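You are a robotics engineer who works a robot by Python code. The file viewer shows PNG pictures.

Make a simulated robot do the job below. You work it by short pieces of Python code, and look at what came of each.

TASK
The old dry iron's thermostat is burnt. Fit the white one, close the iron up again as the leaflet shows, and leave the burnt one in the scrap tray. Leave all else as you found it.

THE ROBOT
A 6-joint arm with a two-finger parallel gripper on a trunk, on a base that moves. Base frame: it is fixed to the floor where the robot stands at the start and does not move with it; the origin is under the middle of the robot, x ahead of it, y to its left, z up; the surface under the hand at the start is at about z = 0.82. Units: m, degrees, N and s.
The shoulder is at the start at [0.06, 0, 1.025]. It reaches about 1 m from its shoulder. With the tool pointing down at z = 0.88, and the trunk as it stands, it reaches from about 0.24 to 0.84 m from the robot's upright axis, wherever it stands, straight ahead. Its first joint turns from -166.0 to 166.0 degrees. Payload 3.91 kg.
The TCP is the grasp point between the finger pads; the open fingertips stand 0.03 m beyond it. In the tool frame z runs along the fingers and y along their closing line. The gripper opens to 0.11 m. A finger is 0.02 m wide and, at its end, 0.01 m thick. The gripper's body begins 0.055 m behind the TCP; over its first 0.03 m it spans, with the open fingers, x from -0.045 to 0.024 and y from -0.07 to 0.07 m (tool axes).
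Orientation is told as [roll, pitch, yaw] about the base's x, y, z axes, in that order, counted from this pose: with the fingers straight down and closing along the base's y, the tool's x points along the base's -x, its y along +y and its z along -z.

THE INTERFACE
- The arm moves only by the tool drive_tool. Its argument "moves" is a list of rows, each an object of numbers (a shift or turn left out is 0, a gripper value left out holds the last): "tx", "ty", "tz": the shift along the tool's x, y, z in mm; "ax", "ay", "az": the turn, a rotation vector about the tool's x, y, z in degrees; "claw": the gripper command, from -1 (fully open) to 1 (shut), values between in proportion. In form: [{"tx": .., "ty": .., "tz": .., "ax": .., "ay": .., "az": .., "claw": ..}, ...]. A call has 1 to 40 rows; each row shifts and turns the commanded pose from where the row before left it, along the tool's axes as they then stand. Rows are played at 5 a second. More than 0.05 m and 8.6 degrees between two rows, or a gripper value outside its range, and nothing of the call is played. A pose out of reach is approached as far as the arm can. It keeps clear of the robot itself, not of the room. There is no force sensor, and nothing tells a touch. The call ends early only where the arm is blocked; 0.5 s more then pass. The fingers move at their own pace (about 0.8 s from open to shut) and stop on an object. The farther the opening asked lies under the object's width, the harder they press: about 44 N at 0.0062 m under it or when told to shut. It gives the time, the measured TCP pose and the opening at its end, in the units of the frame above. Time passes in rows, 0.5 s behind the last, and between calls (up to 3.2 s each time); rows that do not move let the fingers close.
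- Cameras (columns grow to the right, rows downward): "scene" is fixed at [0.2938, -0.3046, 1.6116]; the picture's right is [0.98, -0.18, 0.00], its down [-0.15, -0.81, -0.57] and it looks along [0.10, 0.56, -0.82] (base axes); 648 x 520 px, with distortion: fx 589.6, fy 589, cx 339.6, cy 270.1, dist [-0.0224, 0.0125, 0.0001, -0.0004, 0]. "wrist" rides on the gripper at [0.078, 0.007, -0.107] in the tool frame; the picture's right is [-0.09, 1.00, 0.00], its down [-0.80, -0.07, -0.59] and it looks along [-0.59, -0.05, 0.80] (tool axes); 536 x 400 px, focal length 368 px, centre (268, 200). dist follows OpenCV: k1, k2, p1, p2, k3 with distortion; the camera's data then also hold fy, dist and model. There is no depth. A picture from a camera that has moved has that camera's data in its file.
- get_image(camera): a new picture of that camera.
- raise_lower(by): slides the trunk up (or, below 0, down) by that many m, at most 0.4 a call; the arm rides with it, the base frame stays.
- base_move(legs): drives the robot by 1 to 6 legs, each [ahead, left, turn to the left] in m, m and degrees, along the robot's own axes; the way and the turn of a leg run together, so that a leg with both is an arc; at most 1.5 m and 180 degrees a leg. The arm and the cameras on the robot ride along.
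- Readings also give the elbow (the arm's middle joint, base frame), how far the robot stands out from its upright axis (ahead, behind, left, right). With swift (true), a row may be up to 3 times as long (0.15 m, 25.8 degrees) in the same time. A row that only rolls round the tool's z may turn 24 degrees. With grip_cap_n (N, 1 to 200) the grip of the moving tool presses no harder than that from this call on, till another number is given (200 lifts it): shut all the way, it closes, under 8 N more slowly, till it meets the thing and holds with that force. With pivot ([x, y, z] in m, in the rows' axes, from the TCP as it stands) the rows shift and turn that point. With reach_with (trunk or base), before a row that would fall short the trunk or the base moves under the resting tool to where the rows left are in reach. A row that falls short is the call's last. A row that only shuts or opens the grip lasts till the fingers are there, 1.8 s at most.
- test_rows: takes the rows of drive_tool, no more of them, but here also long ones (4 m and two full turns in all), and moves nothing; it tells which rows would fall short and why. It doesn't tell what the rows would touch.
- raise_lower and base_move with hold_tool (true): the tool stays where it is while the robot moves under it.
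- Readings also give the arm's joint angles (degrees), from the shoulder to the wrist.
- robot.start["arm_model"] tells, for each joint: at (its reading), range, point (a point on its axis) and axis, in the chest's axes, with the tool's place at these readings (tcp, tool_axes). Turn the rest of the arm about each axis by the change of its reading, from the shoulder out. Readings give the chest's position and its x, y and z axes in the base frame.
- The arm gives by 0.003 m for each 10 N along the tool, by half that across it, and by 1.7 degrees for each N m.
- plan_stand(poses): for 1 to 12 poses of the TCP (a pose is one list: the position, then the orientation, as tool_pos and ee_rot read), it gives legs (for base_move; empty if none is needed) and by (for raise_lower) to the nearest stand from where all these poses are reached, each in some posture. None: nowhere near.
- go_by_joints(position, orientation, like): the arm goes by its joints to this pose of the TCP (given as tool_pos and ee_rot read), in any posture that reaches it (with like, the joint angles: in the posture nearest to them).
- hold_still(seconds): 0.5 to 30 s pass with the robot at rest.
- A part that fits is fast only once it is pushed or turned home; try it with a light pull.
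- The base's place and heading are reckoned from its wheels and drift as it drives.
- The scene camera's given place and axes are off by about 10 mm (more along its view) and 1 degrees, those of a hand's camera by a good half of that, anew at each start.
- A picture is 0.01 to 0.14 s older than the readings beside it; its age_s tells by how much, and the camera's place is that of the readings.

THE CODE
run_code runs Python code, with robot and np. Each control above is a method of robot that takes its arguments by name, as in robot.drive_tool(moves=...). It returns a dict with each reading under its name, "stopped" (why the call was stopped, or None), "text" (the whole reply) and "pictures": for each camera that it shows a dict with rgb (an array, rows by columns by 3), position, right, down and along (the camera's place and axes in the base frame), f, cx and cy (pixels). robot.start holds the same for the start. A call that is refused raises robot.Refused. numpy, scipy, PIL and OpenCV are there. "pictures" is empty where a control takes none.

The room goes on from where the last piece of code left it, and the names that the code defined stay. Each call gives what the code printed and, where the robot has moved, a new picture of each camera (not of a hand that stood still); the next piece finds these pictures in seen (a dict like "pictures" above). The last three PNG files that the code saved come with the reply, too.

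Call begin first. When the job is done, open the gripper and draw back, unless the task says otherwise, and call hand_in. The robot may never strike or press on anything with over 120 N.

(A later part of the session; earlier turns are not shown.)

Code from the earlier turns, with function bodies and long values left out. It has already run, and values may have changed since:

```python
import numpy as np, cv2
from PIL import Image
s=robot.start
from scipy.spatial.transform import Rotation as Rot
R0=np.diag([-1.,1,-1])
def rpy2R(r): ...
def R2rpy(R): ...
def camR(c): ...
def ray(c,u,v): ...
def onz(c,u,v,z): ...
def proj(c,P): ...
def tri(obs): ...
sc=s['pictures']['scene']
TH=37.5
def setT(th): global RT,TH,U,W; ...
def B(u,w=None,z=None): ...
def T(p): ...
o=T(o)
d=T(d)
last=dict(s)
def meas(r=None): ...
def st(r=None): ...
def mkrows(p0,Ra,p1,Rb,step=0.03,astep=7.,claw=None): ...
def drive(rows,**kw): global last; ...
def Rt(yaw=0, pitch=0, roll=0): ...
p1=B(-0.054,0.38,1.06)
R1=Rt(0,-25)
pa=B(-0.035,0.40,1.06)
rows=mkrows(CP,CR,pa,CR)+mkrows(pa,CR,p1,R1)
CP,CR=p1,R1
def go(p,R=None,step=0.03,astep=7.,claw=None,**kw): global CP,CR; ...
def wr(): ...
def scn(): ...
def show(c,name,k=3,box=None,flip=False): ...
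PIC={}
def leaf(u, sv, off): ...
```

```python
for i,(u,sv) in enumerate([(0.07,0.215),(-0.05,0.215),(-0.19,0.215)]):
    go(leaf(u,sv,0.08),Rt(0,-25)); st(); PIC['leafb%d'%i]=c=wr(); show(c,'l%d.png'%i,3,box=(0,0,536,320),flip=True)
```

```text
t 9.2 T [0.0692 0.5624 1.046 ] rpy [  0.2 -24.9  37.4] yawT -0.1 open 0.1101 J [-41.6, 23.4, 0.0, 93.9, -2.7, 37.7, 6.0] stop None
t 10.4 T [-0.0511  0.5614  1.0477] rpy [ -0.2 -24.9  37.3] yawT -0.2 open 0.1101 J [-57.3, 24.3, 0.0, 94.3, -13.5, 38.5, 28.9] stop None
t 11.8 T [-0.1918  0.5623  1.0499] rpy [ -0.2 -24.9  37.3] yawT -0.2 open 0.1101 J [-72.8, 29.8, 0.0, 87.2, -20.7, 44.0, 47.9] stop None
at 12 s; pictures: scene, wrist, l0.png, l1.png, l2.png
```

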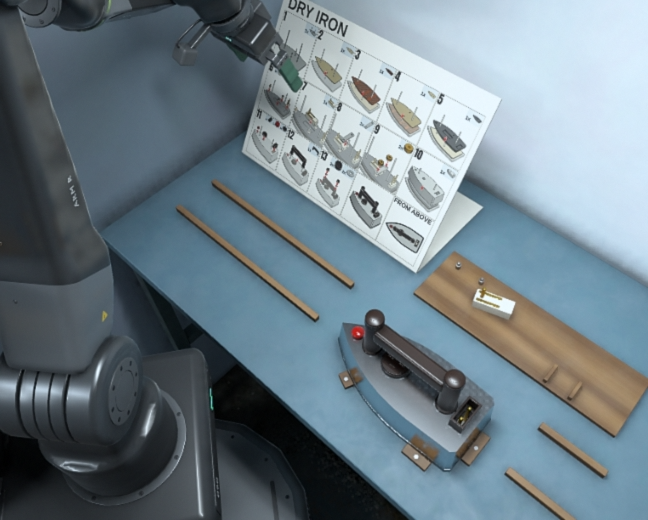

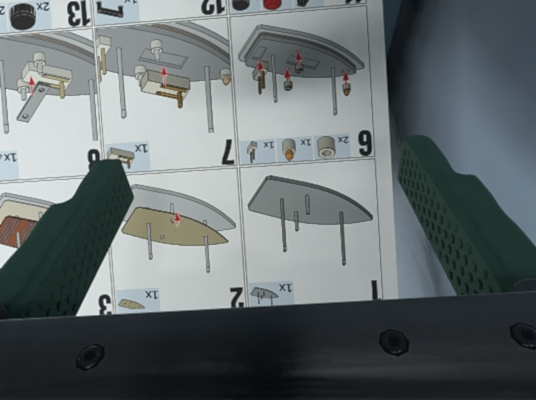

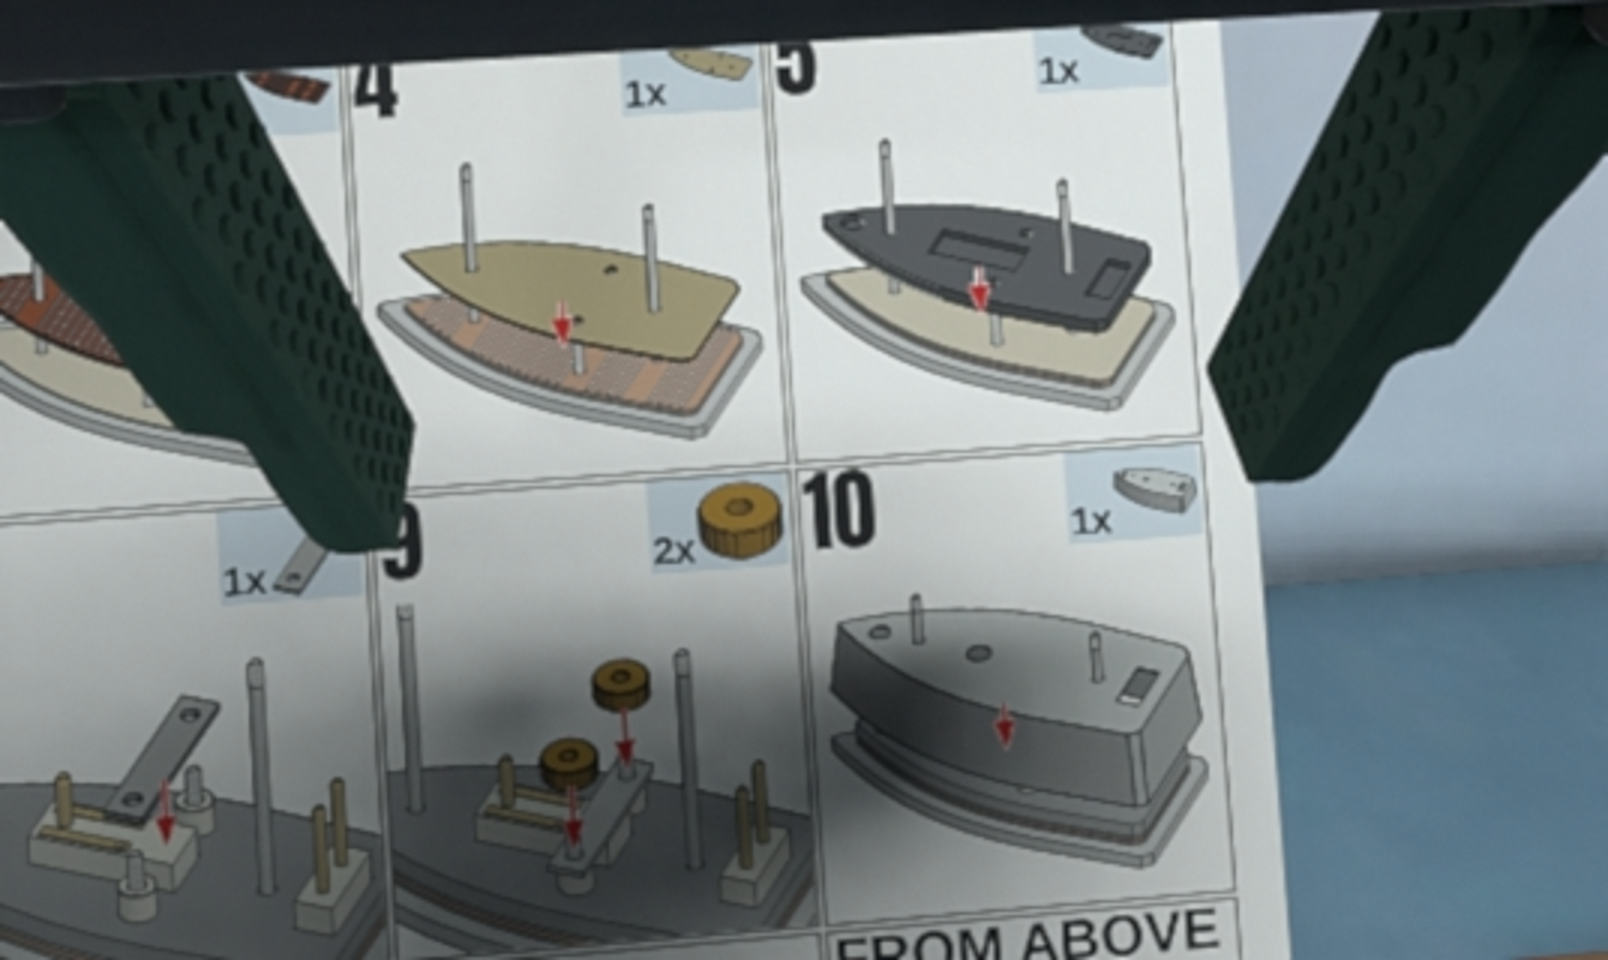

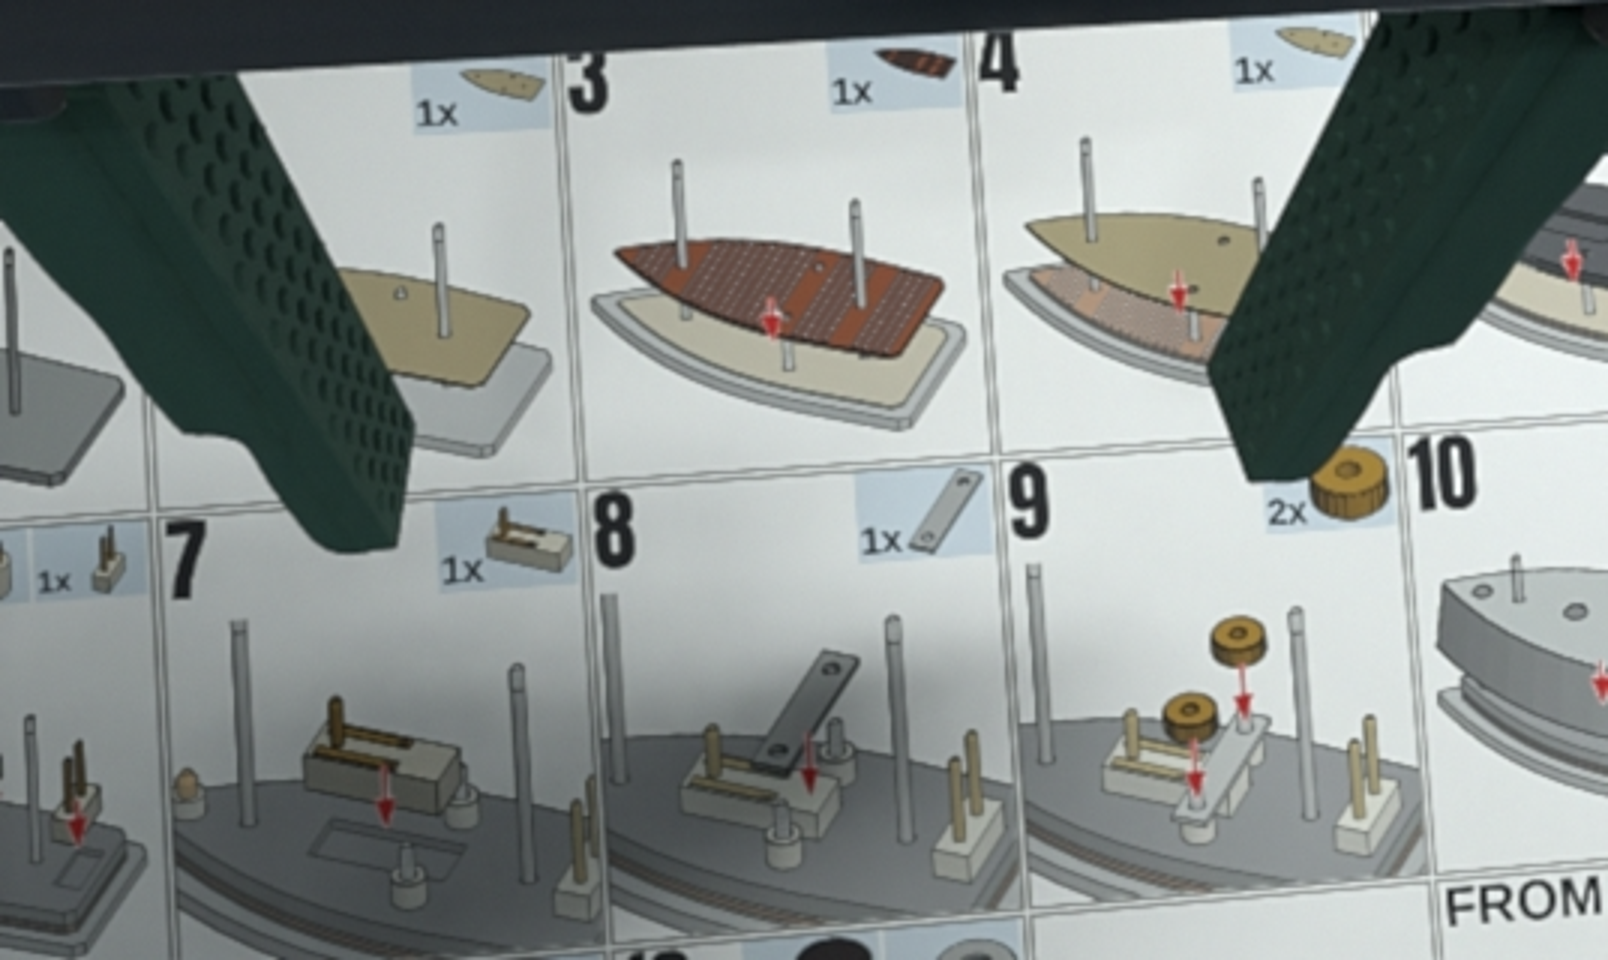

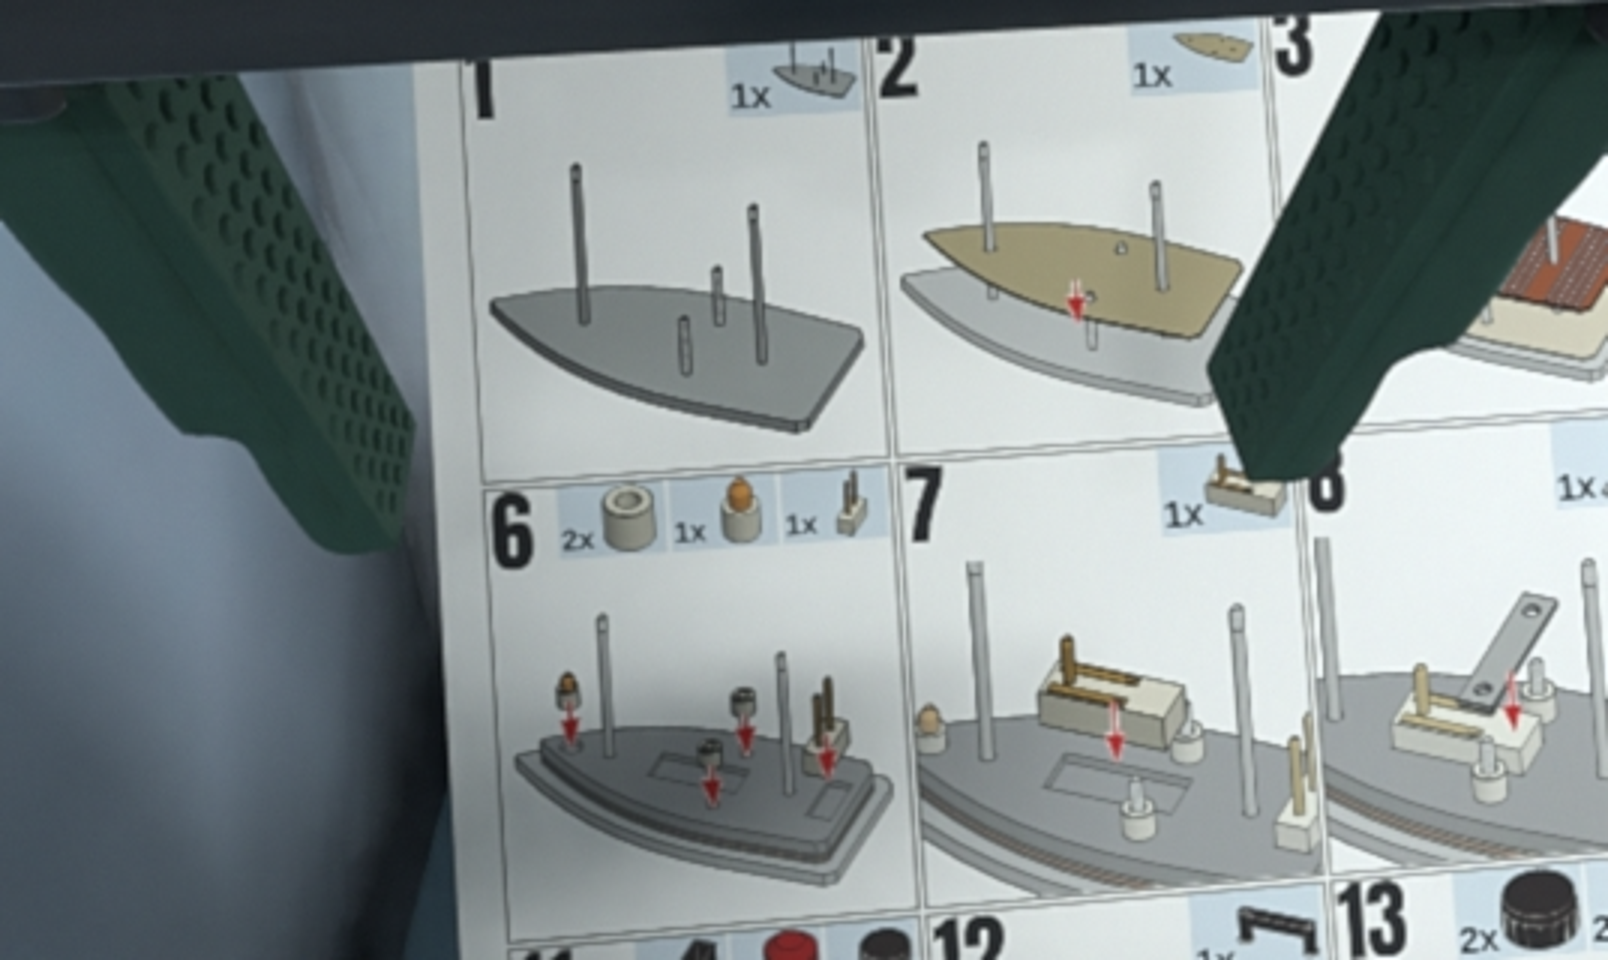

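```python
go(B(-0.15,0.42,1.08),Rt(0,-10)); st()
go(B(0.05,0.40,1.10),Rt(0,10)); st()
for i,(u,w) in enumerate([(0.27,0.40),(0.50,0.42),(0.66,0.42)]):
    rows=mkrows(CP,CR,B(u,w,1.10),Rt(0,15)); print(robot.test_rows(moves=rows)['text'])
    go(B(u,w,1.10),Rt(0,15)); st(); PIC['sv%d'%i]=c=wr(); show(c,'l%d.png'%i,3,box=(0,0,536,320),flip=True)
```

```text
t 13.5 T [-0.1491  0.4183  1.0801] rpy [  0.2 -10.2  37.4] yawT -0.1 open 0.1101 J [-76.0, 14.1, 0.0, 97.5, -7.1, 60.3, 41.7] stop None
t 15.4 T [0.0502 0.402  1.1013] rpy [ 0.1  9.8 37.6] yawT 0.1 open 0.1101 J [-44.9, 13.4, 0.0, 93.0, 1.4, 83.2, 7.1] stop None
every row is in reach
t 18.2 T [0.2712 0.3993 1.0992] rpy [ 0.5 14.9 37.5] yawT 0.0 open 0.1101 J [-15.2, 23.8, 0.0, 82.0, -5.2, 88.1, -21.5] stop None
every row is in reach
t 20.5 T [0.5026 0.4178 1.094 ] rpy [ 0.6 15.  37.6] yawT 0.1 open 0.1101 J [4.6, 45.2, 0.0, 49.6, -9.5, 96.5, -42.2] stop None
would fall short: row 6 (row 6: joint 5 at its end (1 is at the shoulder); short by 0.012 m and 0.0 degrees; the last pose is in reach with the trunk moved by 0.05 m; with reach_with the robot looks for a place from which the rows are in reach)
t 22.8 T [0.6459 0.4167 1.0959] rpy [ 0.  14.9 37.4] yawT -0.1 open 0.1101 J [12.8, 67.8, 0.0, 6.5, -12.5, 114.7, -54.6] stop None
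at 23 s; pictures: scene, wrist, l0.png, l1.png, l2.png
```

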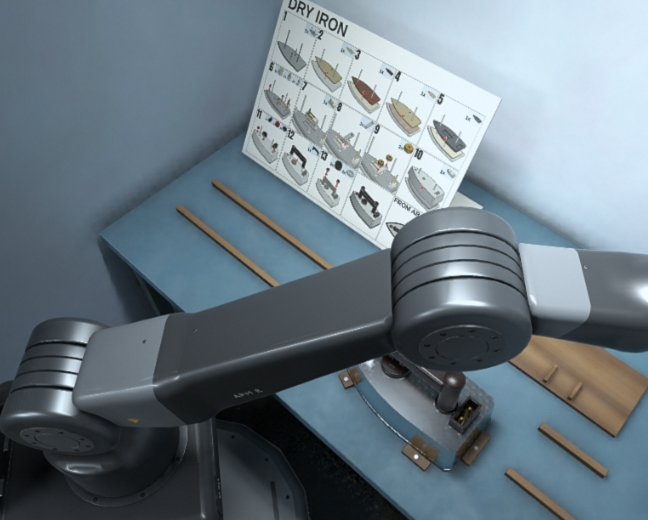

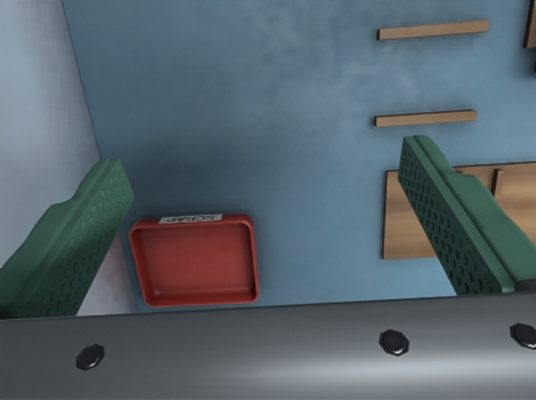

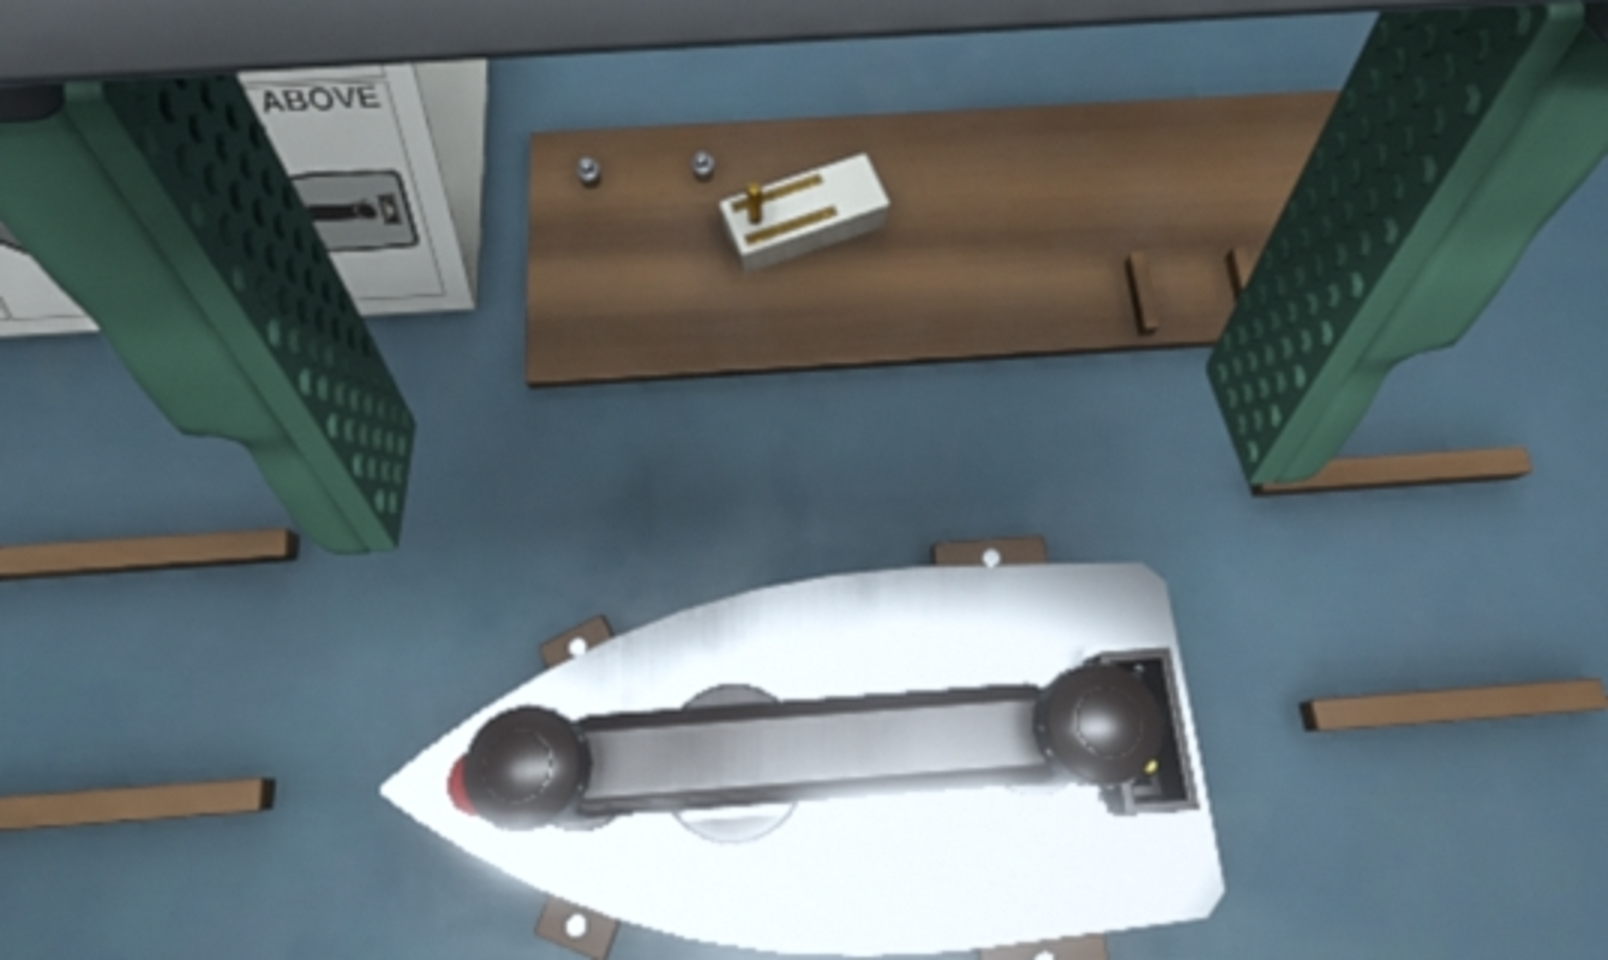

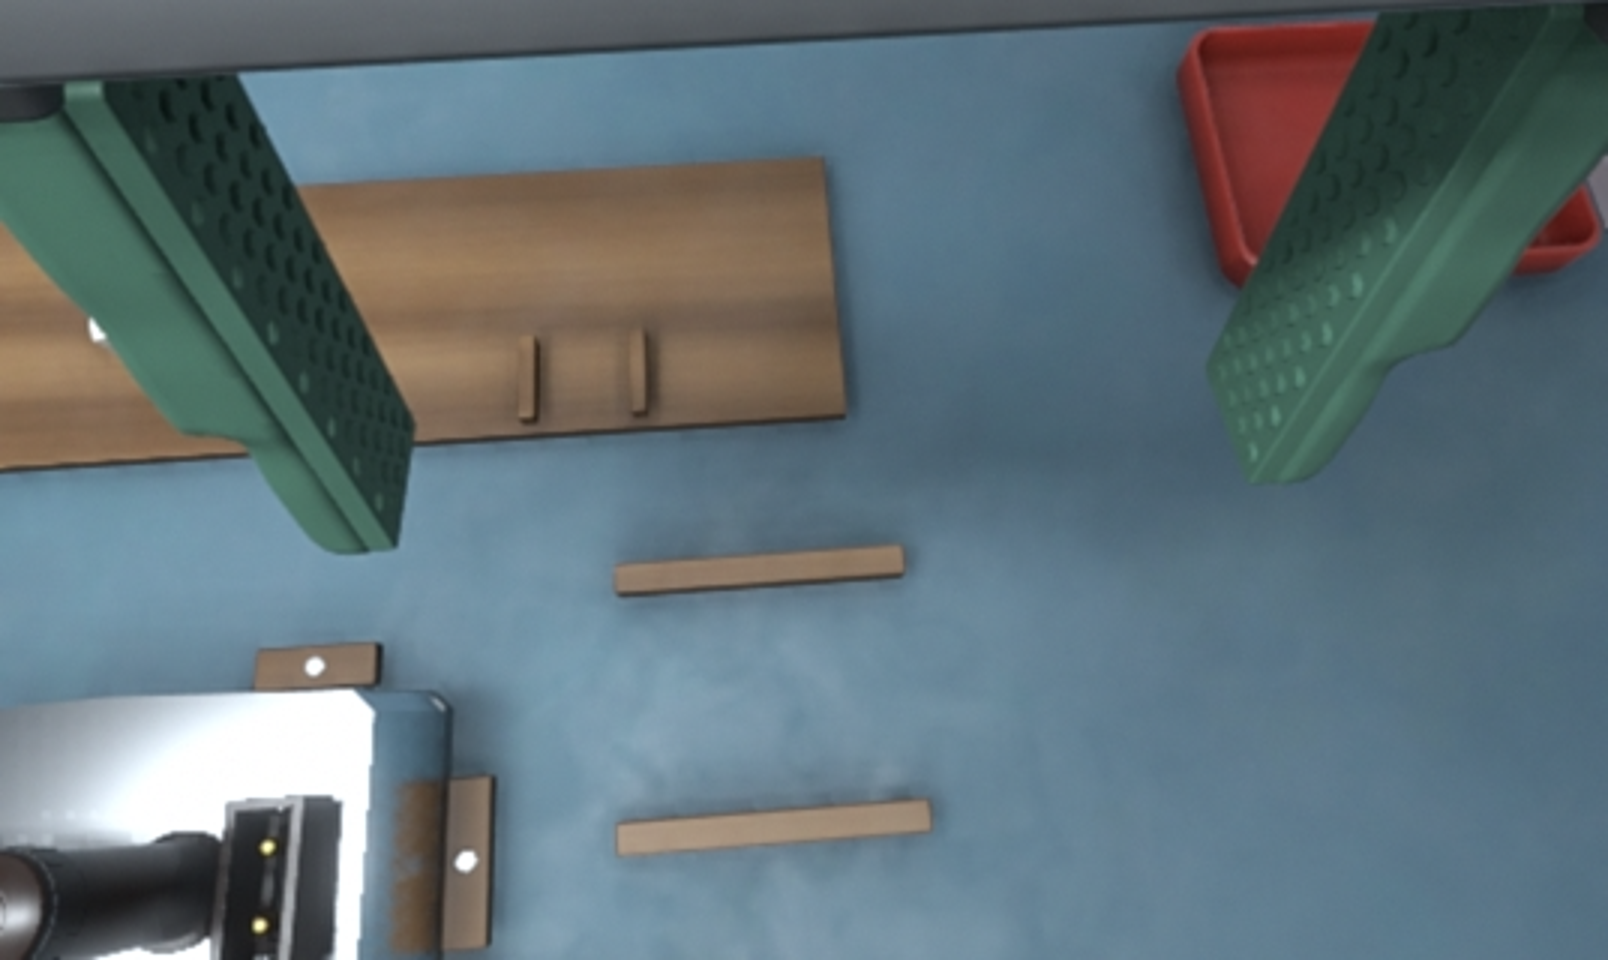

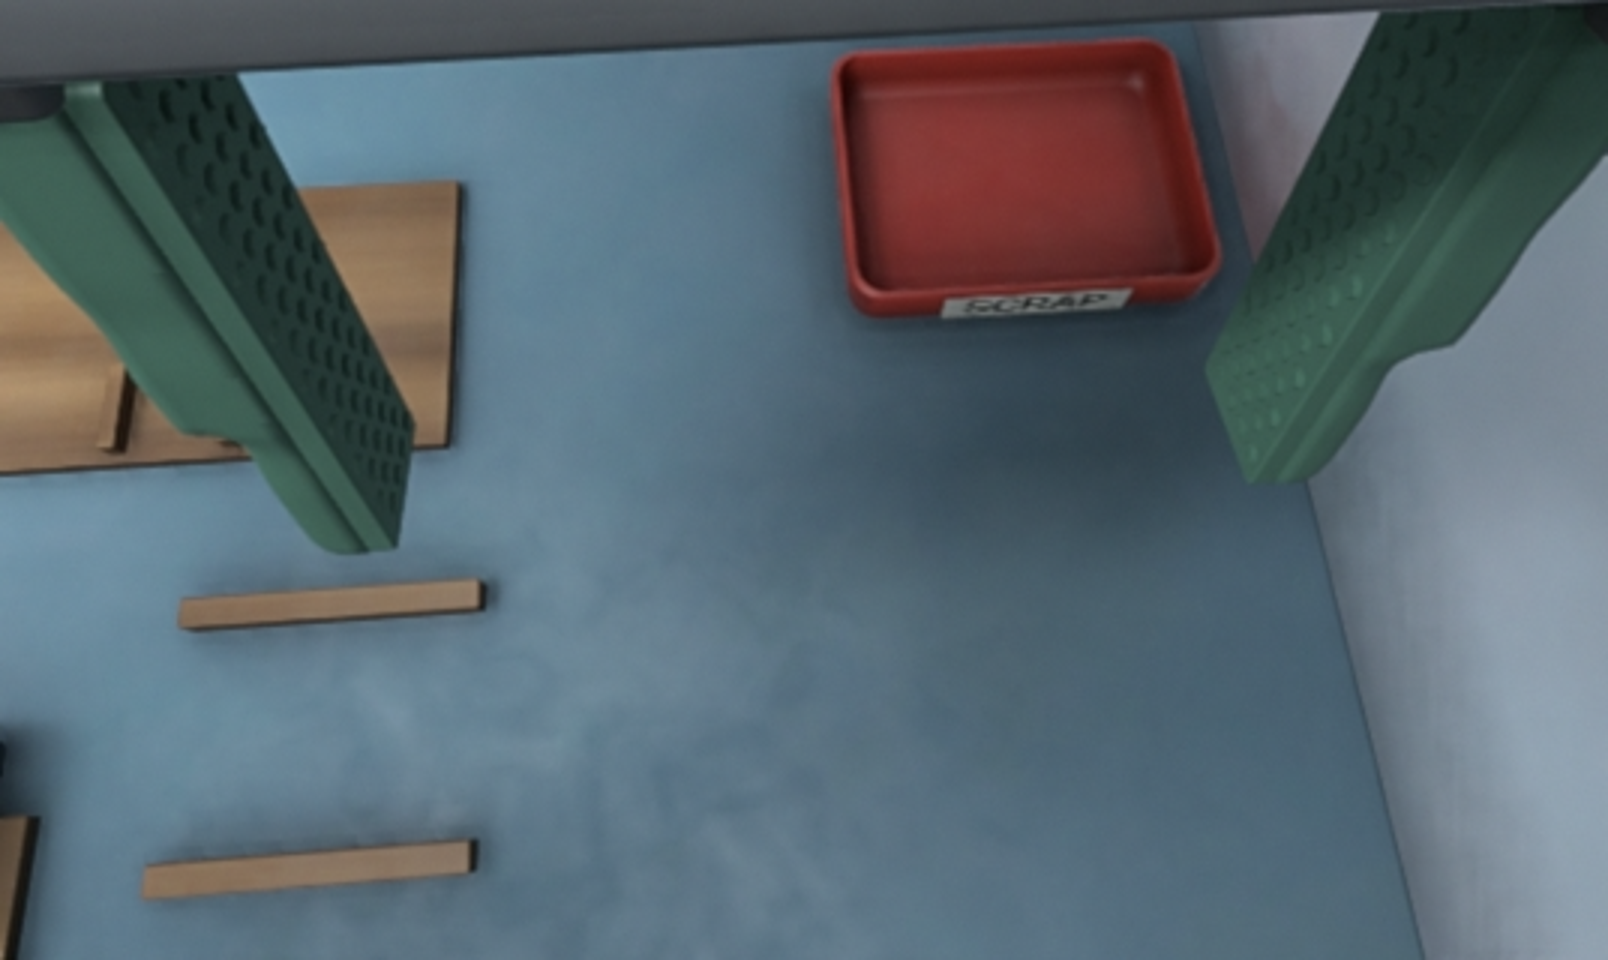

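```python
print(last['text'])
c=PIC['sv2']
def fl(x,y,k=3,h=320,w=536): return (w-x/k-0.5,h-y/k-0.5)
for n,(x,y),z in [('tray FL',(850,300),.845),('tray FR',(1220,275),.845),('tray BL',(835,55),.845),('tray BR',(1165,38),.845),('wall',(1370,720),.82),('wall',(1225,130),.82)]:
    print(n,T(onz(c,*fl(x,y),z)))
go(B(0.45,0.40,1.10),Rt(0,0)); st()
for i in range(3):
    last=robot.hold_still(seconds=1.0); st()
```

```text
time: 22.8
tool_pos: [0.7238, -0.2588, 1.0959]
ee_rot: [0.0, 14.9, 37.4]
opening: 0.1101
joint angles: [12.8, 67.8, 0.0, 6.5, -12.5, 114.7, -54.6]
elbow: [0.4292, -0.084, 1.2343]
out of reach, approached as far as the arm can: row 6 (row 6: joint 5 at its end (1 is at the shoulder); short by 0.016 m and 0.0 degrees)
joints allow a turn about the tool's z of: [220.0, -110.0]
trunk travel left (down, up): [-0.44, 0.1]
robot x, y, heading: [-0.0002, -0.0034, -0.0]
stands out: [0.828, 0.28, 0.28, 0.32]
chest position: [0.0034, -0.0011, 1.025]
chest axes: [[1.0, 0.0, -0.0022], [0.0, 1.0, 0.0007], [0.0022, -0.0007, 1.0]]
tray FL [0.6796 0.5403 0.845 ]
tray FR [0.8206 0.5395 0.845 ]
tray BL [0.685  0.6504 0.845 ]
tray BR [0.8226 0.6489 0.845 ]
wall [0.8458 0.3777 0.82  ]
wall [0.8506 0.6184 0.82  ]
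t 25.3 T [0.4361 0.3962 1.0963] rpy [ 0.2  0.  37.4] yawT -0.1 open 0.1101 J [4.4, 31.4, 0.0, 69.3, 0.2, 79.4, -41.7] stop None
t 26.3 T [0.4362 0.3962 1.0963] rpy [ 0.2  0.  37.4] yawT -0.1 open 0.1101 J [4.4, 31.4, 0.0, 69.3, 0.2, 79.4, -41.7] stop None
t 27.3 T [0.4362 0.3961 1.0963] rpy [ 0.2  0.  37.4] yawT -0.1 open 0.1101 J [4.4, 31.4, 0.0, 69.3, 0.2, 79.4, -41.8] stop None
t 28.3 T [0.4362 0.3961 1.0963] rpy [ 0.2  0.  37.4] yawT -0.1 open 0.1101 J [4.4, 31.4, 0.0, 69.3, 0.2, 79.4, -41.8] stop None
at 28 s; pictures: scene, wrist
```

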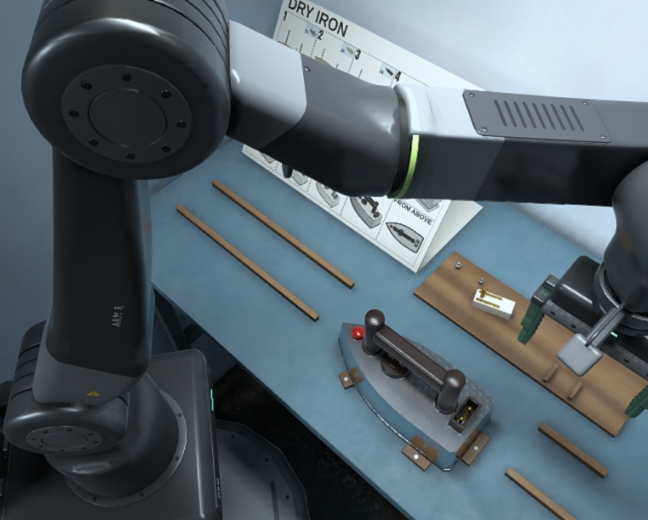

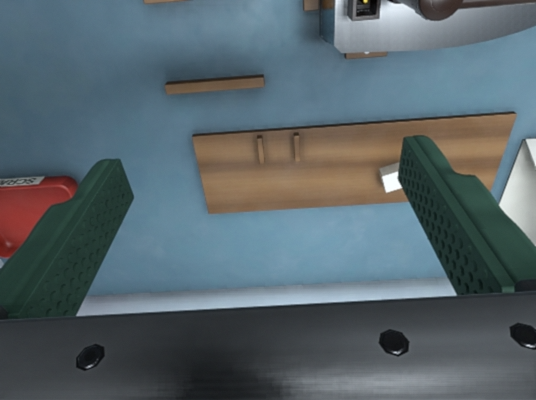

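```python
def go(p,R=None,step=0.03,astep=7.,claw=None,**kw):
    p0,Ra=meas()
    R=Ra if R is None else R
    r=drive(mkrows(p0,Ra,np.array(p,float),R,step,astep,claw),**kw)
    if 'out of reach' in r['text']: print('SHORT',[l for l in r['text'].split('\n') if 'reach' in l])
    return r
def snap(name=None):
    r=robot.get_image(camera='wrist'); c=r['pictures']['wrist']
    rr=r if 'tool_pos' in r else last
    c['tp'],c['tR']=meas(rr); c['open']=rr['opening']; c['J']=rr['joint angles']
    c['pos0']=np.array(c['position']); c['R0']=camR(c)
    if name: PIC[name]=c
    return c
r=robot.get_image(camera='wrist'); print(r.keys(), r['text'])
go(B(0.15,0.38,1.10),Rt(0,0)); st()
CAL=[]
poses=[(-0.02,0.44,1.06,0,-10,0),(0.06,0.46,1.04,30,-10,0),(0.12,0.50,1.06,55,-10,0),(0.10,0.46,1.08,40,-25,10),(0.0,0.48,1.03,10,-30,-15),(-0.05,0.50,1.00,0,-35,15),(-0.05,0.52,0.98,0,-15,0),(-0.05,0.54,1.03,0,0,0),
(-0.12,0.52,1.05,-30,0,0),(-0.18,0.50,1.05,-55,-5,0),(-0.15,0.46,1.05,-35,-25,0),(-0.10,0.45,1.02,-10,-30,20),(-0.05,0.45,1.02,0,-20,0),(-0.03,0.50,1.08,15,-5,-18),(-0.08,0.50,1.08,-15,-5,18),(-0.02,0.47,0.97,10,-38,0)]
for u,w,z,ya,pi,ro in poses:
    p0,Ra=meas(); rows=mkrows(p0,Ra,B(u,w,z),Rt(ya,pi,ro)); t=robot.test_rows(moves=rows)['text']
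    if 'every row' not in t: print('skip',t); continue
    go(B(u,w,z),Rt(ya,pi,ro)); last=robot.hold_still(seconds=0.6); st(); CAL.append(snap())
ims=[cv2.resize(c['rgb'],(402,300)) for c in CAL]
while len(ims)%4: ims.append(ims[0]*0)
Image.fromarray(np.vstack([np.hstack(ims[i:i+4]) for i in range(0,len(ims),4)])).save('a.png')
```

```text
dict_keys(['stopped', 'text', 'taken', 'pictures']) taken
t 31.5 T [0.1488 0.3842 1.0996] rpy [-0.1  0.  37.8] yawT 0.3 open 0.1101 J [-29.7, 8.9, 0.0, 98.0, -0.1, 73.0, -8.1] stop None
t 34.0 T [-0.0198  0.4364  1.0603] rpy [ -0.2 -10.2  37.4] yawT -0.1 open 0.1101 J [-57.0, 12.5, 0.0, 102.6, -4.3, 55.4, 21.9] stop None
t 36.1 T [0.0595 0.4614 1.0393] rpy [  0.3 -10.1  67.5] yawT 30.0 open 0.1101 J [-40.9, 17.3, 0.0, 98.5, 5.8, 55.3, -29.6] stop None
t 38.0 T [0.1221 0.501  1.0608] rpy [ -0.1 -10.   92.6] yawT 55.1 open 0.1101 J [-30.9, 23.1, 0.0, 86.6, 9.5, 65.6, -65.1] stop None
t 39.7 T [0.1003 0.4583 1.0781] rpy [  9.8 -25.   77.6] yawT 40.1 open 0.1101 J [-24.4, 16.5, 0.0, 91.7, 28.1, 67.2, -65.5] stop None
t 42.3 T [-0.0038  0.4806  1.0273] rpy [-14.5 -29.8  47. ] yawT 9.5 open 0.1101 J [-58.0, 16.5, 0.0, 117.3, -47.4, 27.4, 54.1] stop None
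t 44.2 T [-0.0499  0.4992  1.0026] rpy [ 14.5 -35.1  38. ] yawT 0.5 open 0.1101 J [-53.6, 19.6, 0.0, 109.1, 20.5, 14.8, -7.1] stop None
t 46.0 T [-0.0508  0.5206  0.98  ] rpy [  0.1 -15.1  37.5] yawT 0.0 open 0.1101 J [-57.6, 28.3, 0.0, 98.6, -8.0, 39.0, 25.7] stop None
t 47.7 T [-0.0474  0.5397  1.0315] rpy [-0.1  0.1 37.3] yawT -0.2 open 0.1101 J [-54.7, 31.1, 0.0, 81.2, -0.1, 67.8, 17.5] stop None
t 50.0 T [-0.1207  0.5217  1.0476] rpy [-0.2  0.   7.4] yawT -30.1 open 0.1101 J [-63.3, 30.0, 0.0, 79.7, 0.0, 70.2, 55.9] stop None
t 52.2 T [-0.1806  0.4986  1.0517] rpy [  0.1  -5.1 -17.4] yawT -54.9 open 0.1101 J [-72.7, 29.7, 0.0, 80.8, -5.5, 69.3, 92.1] stop None
t 54.2 T [-0.1504  0.4602  1.0492] rpy [  0.1 -24.7   2.7] yawT -34.8 open 0.1101 J [-79.7, 22.1, 0.0, 100.0, -29.4, 55.6, 93.3] stop None
t 56.4 T [-0.0975  0.4493  1.021 ] rpy [ 19.8 -29.9  27.5] yawT -10.0 open 0.1101 J [-65.6, 13.7, 0.0, 116.7, -5.5, 14.2, 37.6] stop None
t 57.9 T [-0.0504  0.4526  1.0192] rpy [ -0.1 -20.4  37.2] yawT -0.3 open 0.1101 J [-62.7, 15.6, 0.0, 110.7, -14.9, 36.1, 36.3] stop None
t 59.8 T [-0.0301  0.495   1.0781] rpy [-17.7  -4.9  52.5] yawT 15.0 open 0.1101 J [-61.9, 21.2, 0.0, 92.6, -20.0, 65.7, 18.3] stop None
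t 62.1 T [-0.0801  0.503   1.08  ] rpy [17.8 -5.2 22.8] yawT -14.7 open 0.1101 J [-54.0, 19.7, 0.0, 87.8, 14.6, 59.4, 24.4] stop None
skip would fall short: row 6 (row 6: the arm can't take that pose from this posture; short by 0.018 m and 5.0 degrees; the last pose is in reach with the trunk moved by -0.05 m; with reach_with the robot looks for a place from which the rows are in reach)
at 62 s; pictures: scene, wrist, a.png
```

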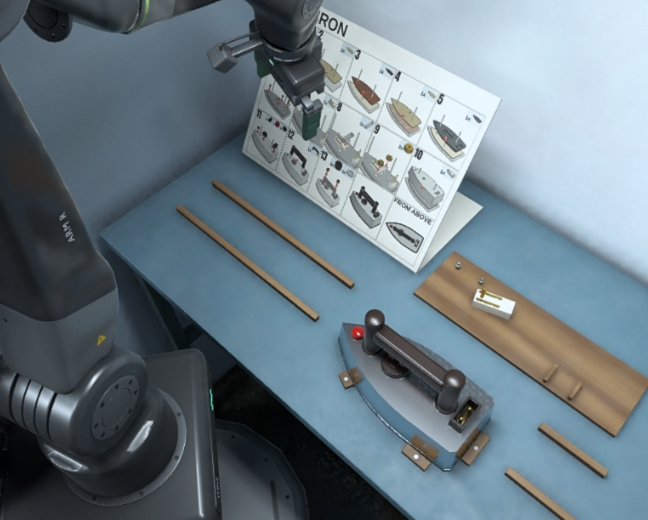

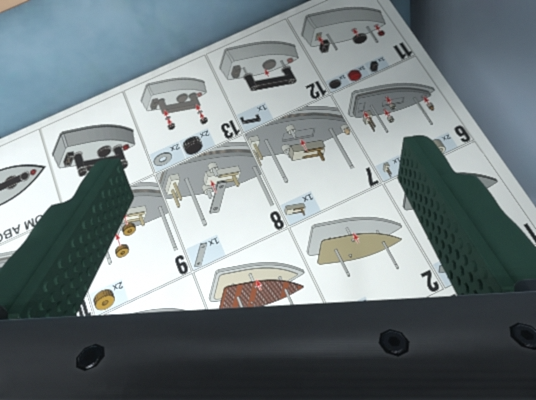

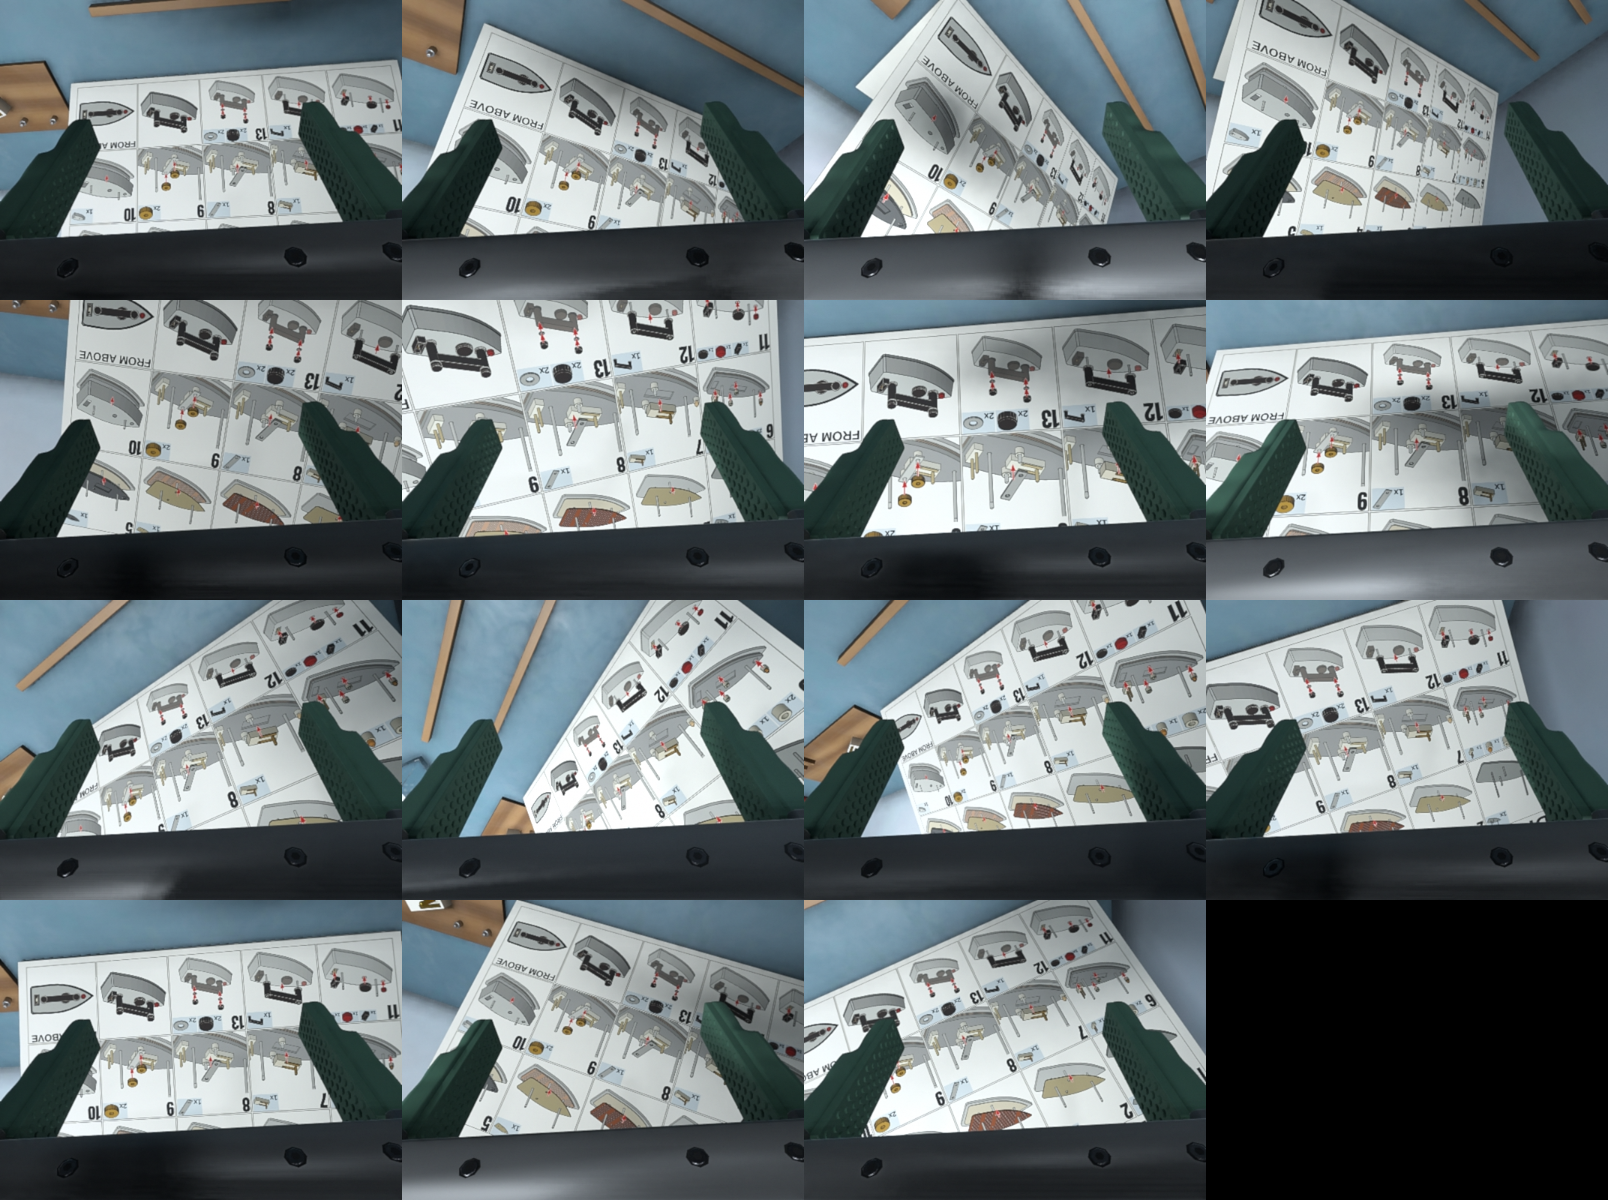

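```python
from scipy.optimize import least_squares
from scipy.sparse import lil_matrix
for c in CAL[:6]:
    print(c['tR'].T@(c['pos0']-c['tp']), Rot.from_matrix(c['tR'].T@c['R0']).as_rotvec(degrees=True), c['f'])
print(CAL[0]['position'],CAL[0]['right'])
MASK=np.ones((400,536),np.uint8)*255
cv2.fillPoly(MASK,[np.array([(0,262),(45,200),(95,152),(124,152),(140,195),(85,310),(445,288),(392,178),(398,130),(432,130),(458,166),(482,170),(536,240),(536,400),(0,400)])],0)
a=np.radians(28.4); LO=B(-0.054,0.532,0.82); LX=U.copy(); LY=B(0,np.sin(a),np.cos(a))
SC=2200.
def rect(c):
    K=np.array([[c['f'],0,c['cx']],[0,c['f'],c['cy']],[0,0,1]])
    A=np.array([LX/SC,-LY/SC,LO-LX*0.22+LY*0.31-c['pos0']]).T
    H=K@c['R0'].T@A
    g=cv2.cvtColor(c['rgb'],cv2.COLOR_RGB2GRAY)
    im=cv2.warpPerspective(g,H,(968,720),flags=cv2.INTER_CUBIC|cv2.WARP_INVERSE_MAP)
    m=cv2.warpPerspective(MASK,H,(968,720),flags=cv2.INTER_NEAREST|cv2.WARP_INVERSE_MAP)
    return im,m,H
RE=[rect(c) for c in CAL]
sift=cv2.SIFT_create(4000,contrastThreshold=0.02)
KD=[sift.detectAndCompute(im,cv2.erode(m,np.ones((9,9)))) for im,m,H in RE]
ref=12; Hs=[]
for i in range(len(CAL)):
    ms=cv2.BFMatcher().knnMatch(KD[i][1],KD[ref][1],k=2)
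    g=[m for m,n in ms if m.distance<0.8*n.distance]
    a_=np.array([KD[i][0][m.queryIdx].pt for m in g]); b_=np.array([KD[ref][0][m.trainIdx].pt for m in g])
    ok=np.linalg.norm(a_-b_,axis=1)<70
    H,inl=cv2.findHomography(b_[ok],a_[ok],cv2.RANSAC,2.0); Hs.append(RE[i][2]@H); print(i,inl.sum(),np.median((a_-b_)[ok],axis=0))
```

```text
[ 0.077   0.0057 -0.1069] [-27.597  -30.101   91.5694] 368.3
[ 0.0776  0.0053 -0.1086] [-27.524  -30.1007  91.4644] 368.3
[ 0.0785  0.0068 -0.1048] [-27.4564 -30.3028  91.5961] 368.3
[ 0.0769  0.0058 -0.1068] [-27.497  -30.0579  91.5271] 368.3
[ 0.0763  0.0073 -0.1069] [-27.5581 -30.199   91.4444] 368.3
[ 0.0772  0.0061 -0.1063] [-27.6233 -30.2123  91.4031] 368.3
[0.2553 0.2287 1.1519] [-0.5351  0.8447  0.0131]
0 488 [ 0.1892 -0.7332]
1 333 [ 0.7669 -4.2966]
2 261 [ 1.6375 -6.0874]
3 287 [ 6.8157 -0.8835]
4 418 [-6.0977  3.213 ]
5 390 [2.6445 4.4901]
6 360 [-0.2568  2.8281]
7 473 [-2.9519 -5.6326]
8 436 [ 0.6193 -0.0294]
9 309 [-3.259   4.8235]
10 351 [-1.8703  4.1619]
11 419 [4.218  3.9273]
12 2250 [0. 0.]
13 424 [-4.9175 -2.0968]
14 434 [3.9561 3.0154]
at 62 s; pictures: none, as the robot has not moved
```

```python
def lnorm(im):
    f=im.astype(np.float32); m=cv2.GaussianBlur(f,(0,0),12); return cv2.GaussianBlur(f/(m+5),(0,0),1.0)
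WI=[];WM=[]
for c,H in zip(CAL,Hs):
    g=cv2.cvtColor(c['rgb'],cv2.COLOR_RGB2GRAY)
    WI.append(lnorm(cv2.warpPerspective(g,H,(968,720),flags=cv2.INTER_CUBIC|cv2.WARP_INVERSE_MAP)))
    WM.append(cv2.erode(cv2.warpPerspective(MASK,H,(968,720),flags=cv2.INTER_NEAREST|cv2.WARP_INVERSE_MAP),np.ones((45,45)),borderValue=0)>0)
mean=sum(w*m for w,m in zip(WI,WM))/np.maximum(1,sum(m.astype(int) for m in WM)); cnt=sum(m.astype(int) for m in WM)
mean=mean.astype(np.float32)
mk=(cv2.erode((cnt>=3).astype(np.uint8),np.ones((41,41)))); mk[:, :50]=0; mk[:,920:]=0; mk[660:]=0; mk[:30]=0
pts=cv2.goodFeaturesToTrack(mean,250,0.05,18,mask=mk,blockSize=11)[:,0].astype(int)
OBS=[]
def subpk(r):
    y,x=np.unravel_index(r.argmax(),r.shape)
    if not(0<x<r.shape[1]-1 and 0<y<r.shape[0]-1): return None
    dx=(r[y,x-1]-r[y,x+1])/(2*(r[y,x-1]-2*r[y,x]+r[y,x+1])); dy=(r[y-1,x]-r[y+1,x])/(2*(r[y-1,x]-2*r[y,x]+r[y+1,x]))
    return x+dx,y+dy,r[y,x]
for j,(x,y) in enumerate(pts):
    t=mean[y-14:y+15,x-14:x+15]
    for i in range(len(CAL)):
        if not WM[i][y,x]: continue
        q=subpk(cv2.matchTemplate(WI[i][y-19:y+20,x-19:x+20],t,cv2.TM_CCOEFF_NORMED))
        if q is None or q[2]<0.85: continue
        h=Hs[i]@np.array([x+q[0]-5,y+q[1]-5,1]); OBS.append((i,j,h[0]/h[2],h[1]/h[2]))
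OBS=np.array(OBS); print(len(pts),len(OBS))
oi=OBS[:,0].astype(int); oj=OBS[:,1].astype(int); n=len(CAL); m=len(pts)
P2=np.c_[pts[:,0]/SC-0.22,0.31-pts[:,1]/SC]
LR=np.array([LX,LY,np.cross(LX,LY)]).T
def unpack(x):
    cams=x[:6*n].reshape(n,6); Pp=x[6*n:6*n+2*m].reshape(m,2); intr=x[6*n+2*m:]
    return cams,Pp,intr
def res(x,wi):
    cams,Pp,intr=unpack(x)
    Pw=LO+Pp@LR[:,:2].T
    Rs=np.array([c['R0'] for c in CAL])@Rot.from_rotvec(cams[:,3:]).as_matrix()
    ps=np.array([c['pos0'] for c in CAL])+cams[:,:3]
    q=np.einsum('nij,ni->nj',Rs[oi],Pw[oj]-ps[oi]); xy=q[:,:2]/q[:,2:]
    xy=xy*(1+intr[3]*(xy**2).sum(1,keepdims=True))
    uv=xy*(368.3+intr[0])+[268+intr[1],200+intr[2]]
    return np.r_[(uv-OBS[:,2:]).ravel(),(Pp-P2).ravel()*10,intr*wi]
x0=np.r_[np.zeros(6*n),P2.ravel(),np.zeros(4)]
for wi in (np.array([.01,.01,.01,1]),np.array([1e3,1e3,1e3,1e5])):
    so=least_squares(res,x0,args=(wi,),loss='soft_l1',f_scale=0.3,x_scale='jac',max_nfev=15)
    cams,Pp,intr=unpack(so.x); print('rms',np.sqrt(np.mean(res(so.x,wi)[:2*len(OBS)]**2)),intr)
    if wi[0]<1: so_free=so
```

```text
140 1472
rms 0.07261773666602983 [-0.8094 -1.091  -1.7481 -0.001 ]
rms 0.07483835919971783 [-0. -0. -0. -0.]
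at 62 s; pictures: none, as the robot has not moved
```

```python
Rs=np.array([c['R0'] for c in CAL])@Rot.from_rotvec(cams[:,3:]).as_matrix()
ps=np.array([c['pos0'] for c in CAL])+cams[:,:3]
Mp=np.mean([c['tR'].T@(c['pos0']-c['tp']) for c in CAL],0); MR=Rot.from_matrix([c['tR'].T@c['R0'] for c in CAL]).mean().as_matrix()
print('nominal',Mp,MR.T, np.std([c['tR'].T@(c['pos0']-c['tp']) for c in CAL],0))
def he(getp,fs=True):
    def r(x):
        G=Rot.from_rotvec(x[3:6]).as_matrix(); XR=Rot.from_rotvec(x[10:13]).as_matrix(); out=[]
        for i,c in enumerate(CAL):
            p,R,p_,R_=getp(c)
            pw=LO+x[:3]+(1+x[6])*G@(ps[i]-LO); Rw=G@Rs[i]
            pc=p+R@(p_+x[7:10]); Rc=R@R_@XR
            # error referred to the tool
            out.append(np.r_[(pw-pc)*1000,Rot.from_matrix(Rw@Rc.T).as_rotvec(degrees=True)*7])
        return np.array(out)
    so=least_squares(lambda x:r(x).ravel(),np.zeros(13),x_scale=0.001)
    e=r(so.x); cov=np.linalg.inv(so.jac.T@so.jac)*np.mean(e**2)*90/77
    print('x',so.x,'\nsd',np.sqrt(np.diag(cov))); print('res mm',e[:,:3].std(0),'deg',e[:,3:].std(0)/7); return so.x,e
xa,ea=he(lambda c:(c['tp'],c['tR'],Mp,MR))
xb,eb=he(lambda c:(c['pos0']-c['R0']@MR.T@Mp,c['R0']@MR.T,Mp,MR))
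print(np.round(np.c_[ea,eb],2))
```

```text
nominal [ 0.0771  0.0063 -0.1066] [[-0.088   0.9961  0.0002]
 [-0.8012 -0.0707 -0.5942]
 [-0.5919 -0.0524  0.8043]] [0.0008 0.0009 0.0009]
x [-0.0056 -0.     -0.0079 -0.0168  0.0239 -0.0111 -0.0006  0.0016  0.0022
  0.0082 -0.0031  0.0055 -0.0029] 
sd [0.0005 0.0004 0.001  0.0008 0.0008 0.0014 0.0032 0.0008 0.0005 0.0008
 0.0008 0.0012 0.0011]
res mm [0.7553 0.5289 0.7181] deg [0.0648 0.083  0.0663]
x [-0.0047  0.     -0.0075 -0.0163  0.0236 -0.0139  0.0026  0.0014  0.0022
  0.0069 -0.0037  0.0035 -0.0011] 
sd [0.0004 0.0004 0.0008 0.0007 0.0007 0.0012 0.0027 0.0007 0.0004 0.0007
 0.0007 0.001  0.0009]
res mm [0.4763 0.6971 0.4544] deg [0.085  0.0653 0.0428]
[[ 1.13  0.74  0.48 -0.74  1.29 -0.46  0.7   1.03  0.22 -0.92  1.   -0.23]
 [ 0.58 -0.38  0.42 -0.07 -0.22  0.6   0.04  0.14 -1.38  0.38 -0.2   0.3 ]
 [-0.5   0.07 -1.84 -0.26 -0.43 -1.09  0.18  0.03  0.27 -0.42  0.25  0.06]
 [ 0.62  0.68  0.44 -0.62  0.53  0.59 -0.04  0.02  0.36  0.19  0.01  0.45]
 [-0.47  0.43  0.63  0.62 -0.96 -0.48  0.34 -0.86  0.2   0.54 -0.52 -0.65]
 [-0.75 -0.71 -0.64  0.82 -1.1   0.06 -0.6  -0.22 -0.39  0.66 -0.74 -0.15]
 [ 1.15 -0.24 -0.26 -0.31  0.04 -0.35  0.78  0.65  0.37  0.38 -0.41  0.36]
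 [-0.78  0.25 -0.4  -0.5  -0.21 -0.27 -0.77 -1.21  0.56 -0.48 -0.33 -0.17]
 [-0.09 -0.18  0.44  0.27  0.25  0.54 -0.2   0.63 -0.28 -0.07  0.15 -0.06]
 [-0.13 -0.03 -0.82 -0.12 -0.19 -0.24  0.6  -0.92  0.31  0.71 -0.23  0.02]
 [ 0.74  0.36 -0.3  -0.05  0.26 -0.11 -0.41  0.4  -0.09 -1.16 -0.14 -0.02]
 [-1.5   0.74 -0.19  0.42 -0.7   0.33 -0.53  0.32 -0.23 -0.43  0.43  0.1 ]
 [-0.66 -0.91  0.99  0.64  0.13  0.19 -0.46 -1.16  0.17  0.95  0.8   0.44]
 [ 0.13 -0.82  0.21 -0.    0.29  0.39  0.37  0.54 -0.14 -0.17 -0.04 -0.43]
 [ 0.55  0.    0.85  0.05  0.06  0.2  -0.02  0.62  0.04 -0.15 -0.14 -0.03]]
at 62 s; pictures: none, as the robot has not moved
```

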